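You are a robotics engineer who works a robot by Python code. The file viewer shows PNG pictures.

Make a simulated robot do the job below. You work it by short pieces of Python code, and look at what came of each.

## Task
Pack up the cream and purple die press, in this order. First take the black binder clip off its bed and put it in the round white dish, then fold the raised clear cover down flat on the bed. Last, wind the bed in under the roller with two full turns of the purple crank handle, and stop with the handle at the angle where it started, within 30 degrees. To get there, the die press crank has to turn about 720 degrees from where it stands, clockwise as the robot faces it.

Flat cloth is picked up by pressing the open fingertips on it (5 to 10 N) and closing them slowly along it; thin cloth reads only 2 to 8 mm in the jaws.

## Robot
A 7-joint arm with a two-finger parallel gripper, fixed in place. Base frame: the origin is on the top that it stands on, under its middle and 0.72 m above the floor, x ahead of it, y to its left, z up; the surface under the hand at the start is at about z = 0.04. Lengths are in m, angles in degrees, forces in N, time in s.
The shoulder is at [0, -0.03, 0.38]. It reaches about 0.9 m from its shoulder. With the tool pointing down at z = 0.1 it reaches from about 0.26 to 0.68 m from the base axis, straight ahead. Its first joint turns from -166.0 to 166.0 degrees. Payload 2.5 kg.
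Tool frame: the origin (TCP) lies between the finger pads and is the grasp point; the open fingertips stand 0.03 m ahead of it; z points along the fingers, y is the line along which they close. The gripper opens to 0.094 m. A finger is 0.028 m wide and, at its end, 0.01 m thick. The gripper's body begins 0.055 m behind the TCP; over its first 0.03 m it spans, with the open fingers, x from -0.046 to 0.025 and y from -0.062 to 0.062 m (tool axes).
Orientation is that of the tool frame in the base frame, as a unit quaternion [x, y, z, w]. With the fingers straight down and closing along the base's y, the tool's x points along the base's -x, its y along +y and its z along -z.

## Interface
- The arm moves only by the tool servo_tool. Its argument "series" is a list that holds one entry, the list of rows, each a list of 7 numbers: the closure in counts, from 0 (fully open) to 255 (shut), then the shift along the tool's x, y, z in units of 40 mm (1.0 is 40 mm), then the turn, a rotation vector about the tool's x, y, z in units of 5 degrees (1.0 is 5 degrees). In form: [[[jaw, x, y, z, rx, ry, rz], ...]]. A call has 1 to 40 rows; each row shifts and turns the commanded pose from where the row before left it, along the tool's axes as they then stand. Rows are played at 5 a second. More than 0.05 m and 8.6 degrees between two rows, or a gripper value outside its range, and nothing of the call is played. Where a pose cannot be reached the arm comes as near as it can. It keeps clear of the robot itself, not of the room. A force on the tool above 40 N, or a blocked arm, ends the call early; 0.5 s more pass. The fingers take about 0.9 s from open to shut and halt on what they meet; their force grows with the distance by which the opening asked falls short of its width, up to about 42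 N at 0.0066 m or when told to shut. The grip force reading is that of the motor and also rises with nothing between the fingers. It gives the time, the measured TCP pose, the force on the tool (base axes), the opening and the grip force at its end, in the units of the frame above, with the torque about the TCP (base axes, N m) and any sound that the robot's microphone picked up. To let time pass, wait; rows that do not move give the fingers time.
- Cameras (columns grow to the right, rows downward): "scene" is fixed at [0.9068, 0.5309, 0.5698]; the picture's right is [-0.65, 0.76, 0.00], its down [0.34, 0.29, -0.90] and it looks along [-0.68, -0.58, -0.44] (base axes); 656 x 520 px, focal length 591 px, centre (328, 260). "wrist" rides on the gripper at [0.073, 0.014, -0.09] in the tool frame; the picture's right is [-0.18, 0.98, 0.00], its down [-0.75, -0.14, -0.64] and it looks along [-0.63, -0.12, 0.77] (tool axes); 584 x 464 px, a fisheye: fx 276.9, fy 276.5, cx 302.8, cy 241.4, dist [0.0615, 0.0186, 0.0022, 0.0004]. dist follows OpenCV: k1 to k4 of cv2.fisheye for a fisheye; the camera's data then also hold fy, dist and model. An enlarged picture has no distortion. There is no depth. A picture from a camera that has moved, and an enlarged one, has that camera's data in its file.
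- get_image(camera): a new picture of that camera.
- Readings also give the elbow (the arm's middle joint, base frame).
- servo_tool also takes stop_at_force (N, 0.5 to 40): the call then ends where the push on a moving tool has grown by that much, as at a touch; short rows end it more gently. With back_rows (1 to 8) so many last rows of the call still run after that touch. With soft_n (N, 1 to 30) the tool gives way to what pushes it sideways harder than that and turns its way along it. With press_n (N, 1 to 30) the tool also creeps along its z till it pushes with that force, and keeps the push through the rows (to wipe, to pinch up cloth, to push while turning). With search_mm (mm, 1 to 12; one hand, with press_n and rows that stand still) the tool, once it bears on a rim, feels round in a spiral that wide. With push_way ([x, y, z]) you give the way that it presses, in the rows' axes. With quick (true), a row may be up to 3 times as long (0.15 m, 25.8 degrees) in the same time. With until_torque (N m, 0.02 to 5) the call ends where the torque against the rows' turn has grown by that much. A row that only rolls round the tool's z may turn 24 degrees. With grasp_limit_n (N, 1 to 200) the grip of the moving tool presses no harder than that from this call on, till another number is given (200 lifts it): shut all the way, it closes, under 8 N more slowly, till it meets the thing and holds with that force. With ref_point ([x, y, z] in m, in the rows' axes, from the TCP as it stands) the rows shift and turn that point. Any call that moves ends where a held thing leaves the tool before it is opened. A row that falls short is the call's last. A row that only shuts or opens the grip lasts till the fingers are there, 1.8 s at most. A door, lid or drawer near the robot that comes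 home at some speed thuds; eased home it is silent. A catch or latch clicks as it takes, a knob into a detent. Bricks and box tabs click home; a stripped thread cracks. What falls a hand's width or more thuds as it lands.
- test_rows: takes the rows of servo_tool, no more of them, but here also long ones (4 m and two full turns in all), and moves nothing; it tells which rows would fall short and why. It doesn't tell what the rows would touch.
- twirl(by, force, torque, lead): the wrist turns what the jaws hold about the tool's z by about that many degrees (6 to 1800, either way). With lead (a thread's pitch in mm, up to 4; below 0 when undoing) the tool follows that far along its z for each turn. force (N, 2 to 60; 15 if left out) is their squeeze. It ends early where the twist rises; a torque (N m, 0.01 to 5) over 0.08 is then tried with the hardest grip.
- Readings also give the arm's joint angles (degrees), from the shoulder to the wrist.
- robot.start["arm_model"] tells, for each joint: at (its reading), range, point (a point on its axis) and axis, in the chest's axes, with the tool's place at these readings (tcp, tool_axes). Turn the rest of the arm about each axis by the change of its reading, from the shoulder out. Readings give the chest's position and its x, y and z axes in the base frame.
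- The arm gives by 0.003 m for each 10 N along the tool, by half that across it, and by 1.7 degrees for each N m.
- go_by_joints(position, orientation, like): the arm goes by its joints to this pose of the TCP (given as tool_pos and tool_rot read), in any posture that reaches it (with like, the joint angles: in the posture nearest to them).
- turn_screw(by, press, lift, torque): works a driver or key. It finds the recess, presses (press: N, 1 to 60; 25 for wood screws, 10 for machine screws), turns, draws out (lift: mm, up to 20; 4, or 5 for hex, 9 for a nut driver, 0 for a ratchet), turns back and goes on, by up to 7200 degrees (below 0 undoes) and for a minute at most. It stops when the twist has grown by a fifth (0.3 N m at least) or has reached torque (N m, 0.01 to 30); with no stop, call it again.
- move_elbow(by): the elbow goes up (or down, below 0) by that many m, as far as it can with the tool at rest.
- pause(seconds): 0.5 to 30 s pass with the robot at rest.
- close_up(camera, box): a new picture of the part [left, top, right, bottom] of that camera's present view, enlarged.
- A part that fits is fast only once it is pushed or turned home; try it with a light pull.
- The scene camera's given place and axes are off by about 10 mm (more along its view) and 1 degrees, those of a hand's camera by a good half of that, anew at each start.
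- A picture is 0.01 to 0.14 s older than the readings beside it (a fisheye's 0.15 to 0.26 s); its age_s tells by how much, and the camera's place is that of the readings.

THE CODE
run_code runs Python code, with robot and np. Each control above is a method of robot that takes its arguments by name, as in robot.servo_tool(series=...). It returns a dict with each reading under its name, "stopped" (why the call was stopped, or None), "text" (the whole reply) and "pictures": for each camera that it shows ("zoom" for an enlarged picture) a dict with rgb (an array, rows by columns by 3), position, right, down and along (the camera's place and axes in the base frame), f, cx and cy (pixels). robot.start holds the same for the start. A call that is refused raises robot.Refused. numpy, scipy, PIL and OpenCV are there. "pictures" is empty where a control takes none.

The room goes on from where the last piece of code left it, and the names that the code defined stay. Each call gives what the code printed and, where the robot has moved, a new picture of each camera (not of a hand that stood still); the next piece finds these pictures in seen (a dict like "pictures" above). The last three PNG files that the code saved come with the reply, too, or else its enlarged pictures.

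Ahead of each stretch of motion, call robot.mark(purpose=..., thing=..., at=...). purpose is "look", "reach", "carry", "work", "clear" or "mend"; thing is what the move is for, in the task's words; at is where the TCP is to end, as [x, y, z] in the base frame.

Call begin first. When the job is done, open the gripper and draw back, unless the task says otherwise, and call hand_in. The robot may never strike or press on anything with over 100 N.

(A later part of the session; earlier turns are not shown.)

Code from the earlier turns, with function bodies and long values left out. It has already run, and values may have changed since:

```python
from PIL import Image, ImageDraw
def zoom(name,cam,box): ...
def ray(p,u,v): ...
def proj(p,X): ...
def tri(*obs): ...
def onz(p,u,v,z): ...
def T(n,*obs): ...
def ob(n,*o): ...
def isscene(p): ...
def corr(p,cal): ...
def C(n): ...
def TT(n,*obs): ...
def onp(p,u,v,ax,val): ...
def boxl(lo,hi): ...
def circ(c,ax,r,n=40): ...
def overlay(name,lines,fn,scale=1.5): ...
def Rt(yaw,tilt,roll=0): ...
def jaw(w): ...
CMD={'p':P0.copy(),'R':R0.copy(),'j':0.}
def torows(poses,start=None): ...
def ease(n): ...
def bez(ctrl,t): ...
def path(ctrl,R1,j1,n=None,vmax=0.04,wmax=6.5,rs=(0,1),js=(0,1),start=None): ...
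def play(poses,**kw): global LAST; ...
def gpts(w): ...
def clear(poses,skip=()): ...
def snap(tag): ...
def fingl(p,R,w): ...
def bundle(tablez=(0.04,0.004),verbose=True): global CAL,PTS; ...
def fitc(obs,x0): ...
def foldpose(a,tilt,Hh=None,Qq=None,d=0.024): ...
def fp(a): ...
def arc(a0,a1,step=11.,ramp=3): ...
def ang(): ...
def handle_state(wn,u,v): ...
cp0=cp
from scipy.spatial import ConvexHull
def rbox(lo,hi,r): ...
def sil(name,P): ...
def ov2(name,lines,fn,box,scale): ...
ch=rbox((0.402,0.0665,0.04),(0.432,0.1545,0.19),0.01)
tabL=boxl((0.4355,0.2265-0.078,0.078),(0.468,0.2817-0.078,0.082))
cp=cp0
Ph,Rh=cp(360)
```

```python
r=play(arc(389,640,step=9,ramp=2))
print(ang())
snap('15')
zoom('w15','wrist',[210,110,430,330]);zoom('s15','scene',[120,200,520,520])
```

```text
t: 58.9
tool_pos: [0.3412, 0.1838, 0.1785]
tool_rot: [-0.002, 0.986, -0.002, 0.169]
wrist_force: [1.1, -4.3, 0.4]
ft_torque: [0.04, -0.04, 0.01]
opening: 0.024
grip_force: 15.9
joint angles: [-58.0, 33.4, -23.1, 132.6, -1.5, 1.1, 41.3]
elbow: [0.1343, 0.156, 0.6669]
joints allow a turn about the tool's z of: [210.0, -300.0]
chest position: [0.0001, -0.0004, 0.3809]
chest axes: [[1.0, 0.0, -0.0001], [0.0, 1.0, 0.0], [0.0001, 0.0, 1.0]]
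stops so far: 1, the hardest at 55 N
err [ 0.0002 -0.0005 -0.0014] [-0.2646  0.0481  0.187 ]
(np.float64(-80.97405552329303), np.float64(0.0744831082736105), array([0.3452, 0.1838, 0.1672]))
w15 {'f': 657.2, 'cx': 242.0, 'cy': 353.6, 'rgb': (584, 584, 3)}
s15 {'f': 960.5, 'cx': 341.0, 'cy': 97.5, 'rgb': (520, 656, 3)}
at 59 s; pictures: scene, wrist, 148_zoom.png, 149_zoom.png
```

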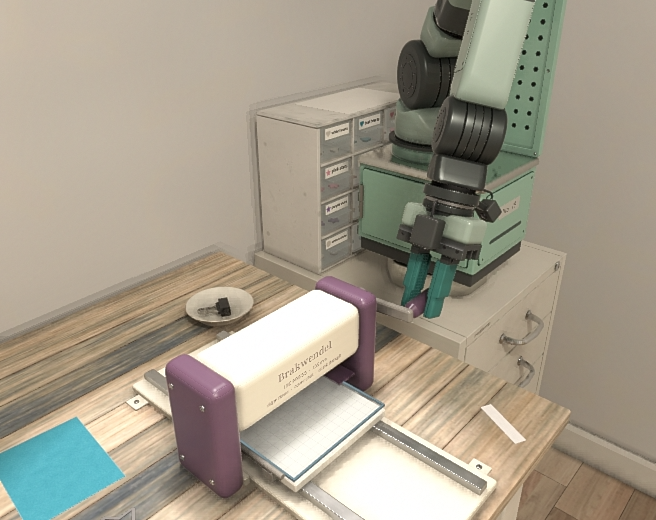

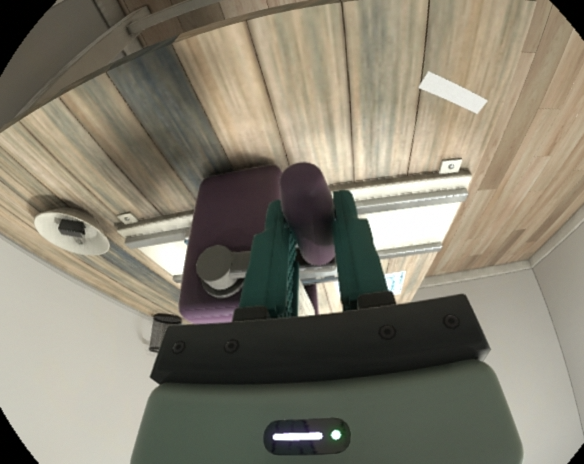

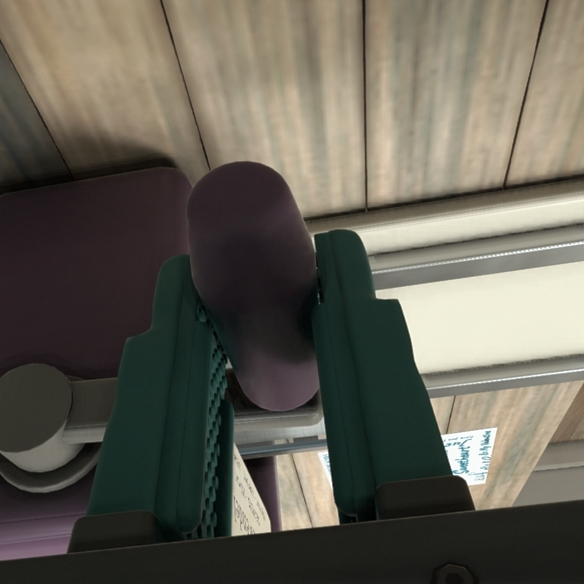

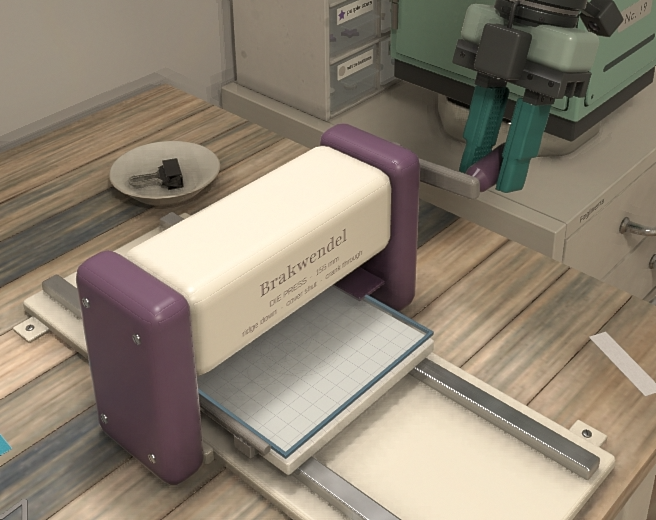

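```python
print('bed end',onz(C('s15'),432,334,0.078),handle_state('w15',283,395))
A=np.linspace(636,721,13)[1:]
ps=[(cp(a)[0]+[0,0,0.0052+0.0015*(a-636)/85],Rh,255) for a in A]
r=play(ps,stop_at_force=25)
print(ang())
snap('16')
zoom('w16','wrist',[210,110,430,330]);zoom('s16','scene',[120,200,520,520])
```

```text
bed end [0.4599 0.2099 0.078 ] (array([0.3815, 0.1841, 0.1638]), np.float64(-83.9222519600834), np.float64(0.07355615661564083))
t: 63.8
tool_pos: [0.3415, 0.1132, 0.252]
tool_rot: [-0.001, 0.986, 0.005, 0.169]
wrist_force: [-0.9, 5.7, 3.5]
ft_torque: [0.38, 0.02, -0.01]
opening: 0.0241
grip_force: 15.5
joint angles: [-50.2, 17.1, -25.5, 139.0, -5.9, 7.6, 32.3]
elbow: [0.0999, 0.0649, 0.7192]
joints allow a turn about the tool's z of: [220.0, -270.0]
chest position: [0.0001, -0.0004, 0.3809]
chest axes: [[1.0, 0.0, 0.0], [0.0, 1.0, 0.0], [0.0, 0.0, 1.0]]
stops so far: 1, the hardest at 55 N
err [0.0005 0.0043 0.0033] [0.5451 0.0481 0.2099]
(np.float64(-2.0991058177468234), np.float64(0.08524272804064886), array([0.3455, 0.1133, 0.2407]))
w16 {'f': 657.2, 'cx': 242.0, 'cy': 353.6, 'rgb': (584, 584, 3)}
s16 {'f': 960.5, 'cx': 341.0, 'cy': 97.5, 'rgb': (520, 656, 3)}
at 64 s; pictures: scene, wrist, 154_zoom.png, 155_zoom.png
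```

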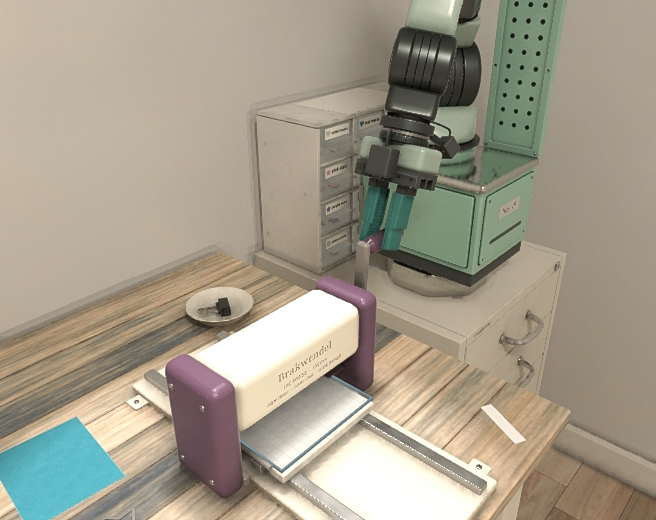

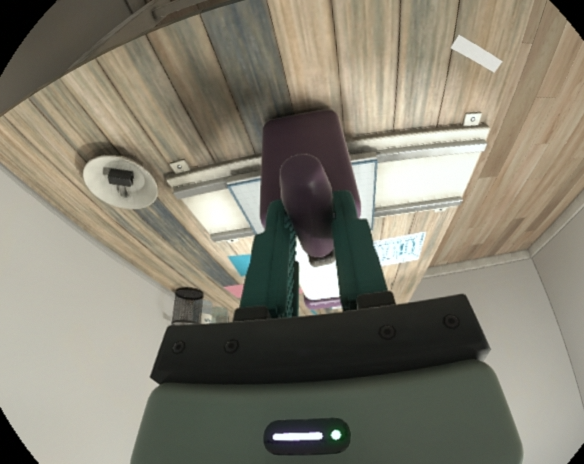

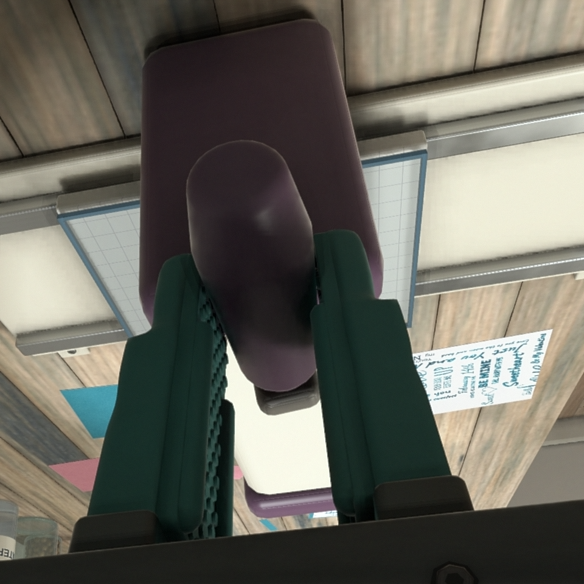

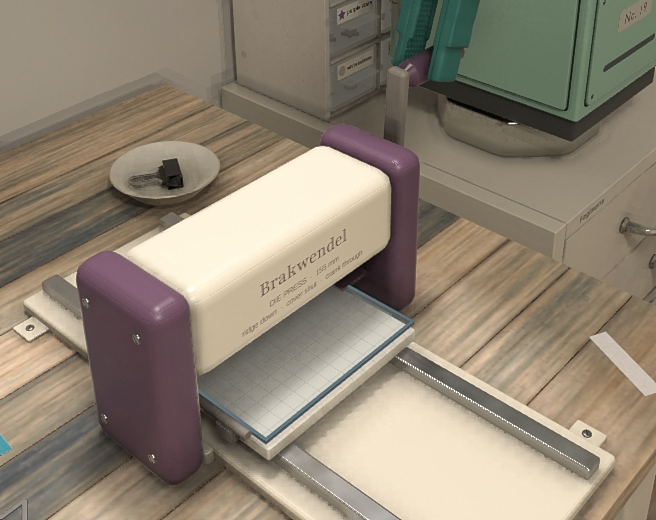

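```python
Pend=CMD['p']+[0.0,0.01,0.11]
robot.mark(purpose='clear',thing='purple crank handle',at=Pend.tolist())
r=play([(CMD['p'].copy(),Rh,jaw(0.05))])
ps=path([CMD['p']+[-0.005,0,0.05],Pend],Rt(0,12),0,n=7,js=(0.1,0.9))
print(robot.test_rows(series=[torows(ps)])['text'])
r=play(ps)
snap('17')
zoom('s17c','scene',[300,210,440,321]);zoom('s17','scene',[120,200,520,520]);zoom('w17','wrist',[100,50,430,290])
print('bed end',onz(C('s17'),412,322,0.078))
```

```text
t: 64.8
tool_pos: [0.3415, 0.1133, 0.252]
tool_rot: [-0.001, 0.986, 0.005, 0.169]
wrist_force: [0.5, -0.1, -0.5]
mean force: [0.03, -0.75, -0.18]
ft_torque: [-0.01, 0.04, 0.04]
opening: 0.0498
grip_force: 0.0
joint angles: [-50.1, 17.1, -25.5, 139.0, -5.9, 7.6, 32.3]
elbow: [0.0999, 0.0649, 0.7192]
joints allow a turn about the tool's z of: [160.0, -270.0]
chest position: [0.0001, -0.0004, 0.3809]
chest axes: [[1.0, 0.0, 0.0], [0.0, 1.0, 0.0], [0.0, 0.0, 1.0]]
stops so far: 1, the hardest at 55 N
err [0.0005 0.0044 0.0033] [0.5451 0.0481 0.2099]
every row is in reach
t: 66.6
tool_pos: [0.34, 0.1181, 0.3592]
tool_rot: [-0.004, 0.994, -0.001, 0.108]
wrist_force: [-0.6, -0.8, 0.0]
ft_torque: [0.01, -0.02, 0.02]
opening: 0.0942
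grip_force: 0.1
joint angles: [-51.0, 4.2, -25.3, 126.8, -5.9, 38.5, 29.8]
elbow: [0.0481, 0.0053, 0.7455]
joints allow a turn about the tool's z of: [140.0, -200.0]
chest position: [0.0001, -0.0004, 0.3809]
chest axes: [[1.0, 0.0, 0.0], [0.0, 1.0, 0.0], [0.0, 0.0, 1.0]]
stops so far: 1, the hardest at 55 N
err [-0.001  -0.0008  0.0005] [-0.1619 -0.4019  0.4439]
s17c {'f': 2769.1, 'cx': 131.2, 'cy': 234.2, 'rgb': (520, 656, 3)}
s17 {'f': 960.5, 'cx': 341.0, 'cy': 97.5, 'rgb': (520, 656, 3)}
w17 {'f': 374.6, 'cx': 373.3, 'cy': 429.6, 'rgb': (584, 584, 3)}
bed end [0.4591 0.1904 0.078 ]
at 67 s; pictures: scene, wrist, 162_zoom.png, 163_zoom.png, 164_zoom.png
```

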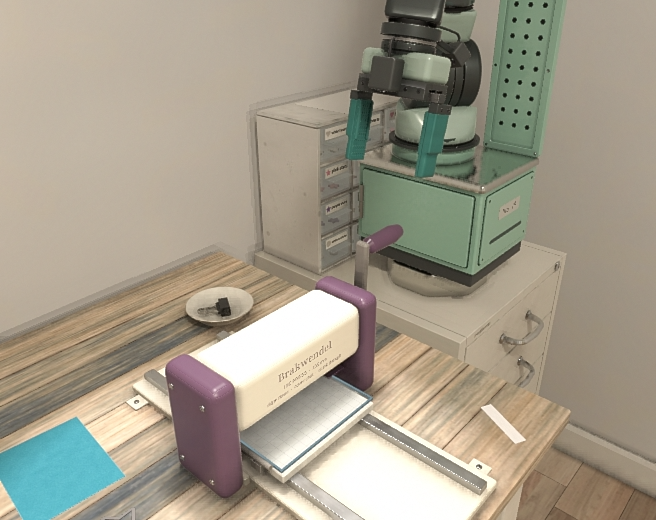

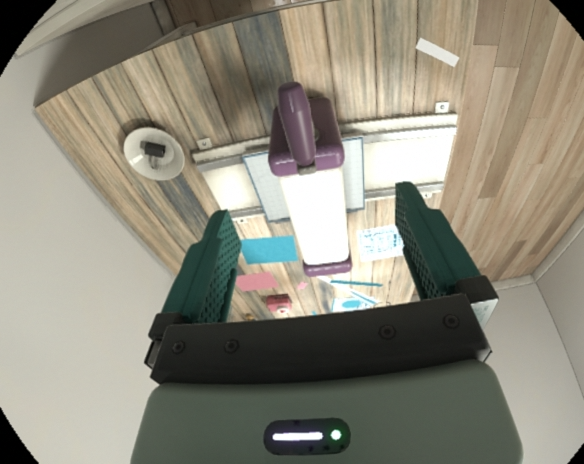

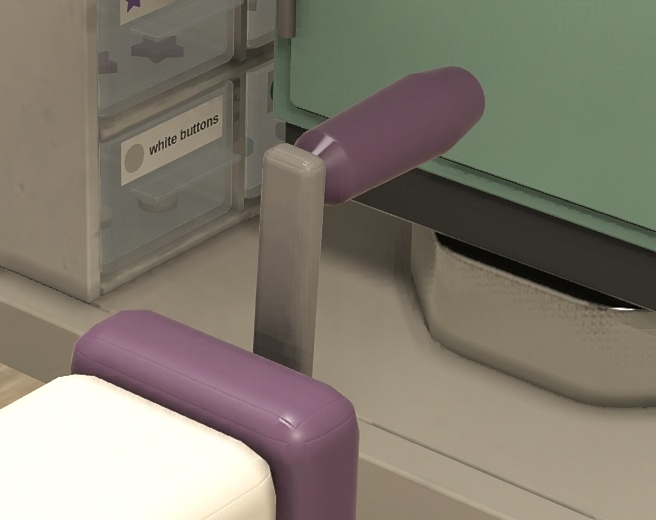

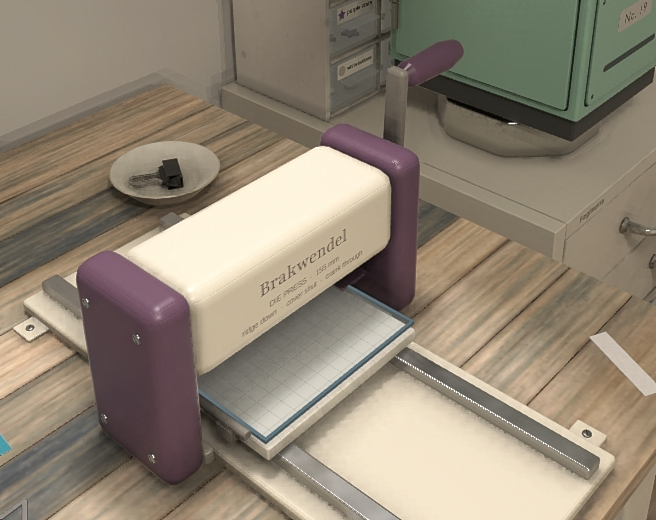

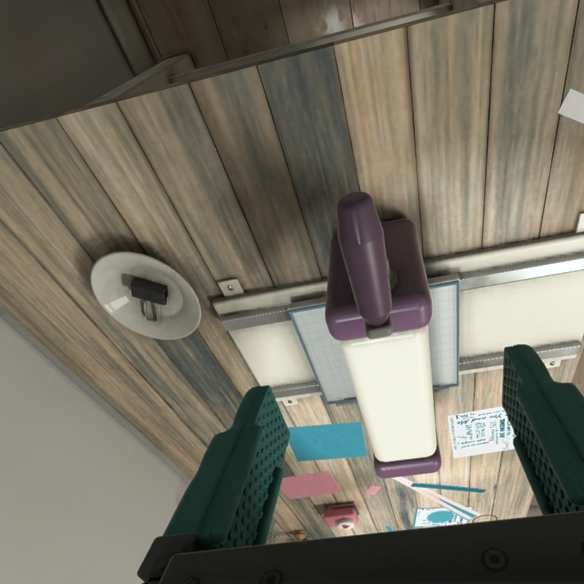

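Request:
hand_in()

```text
Handed in.
```

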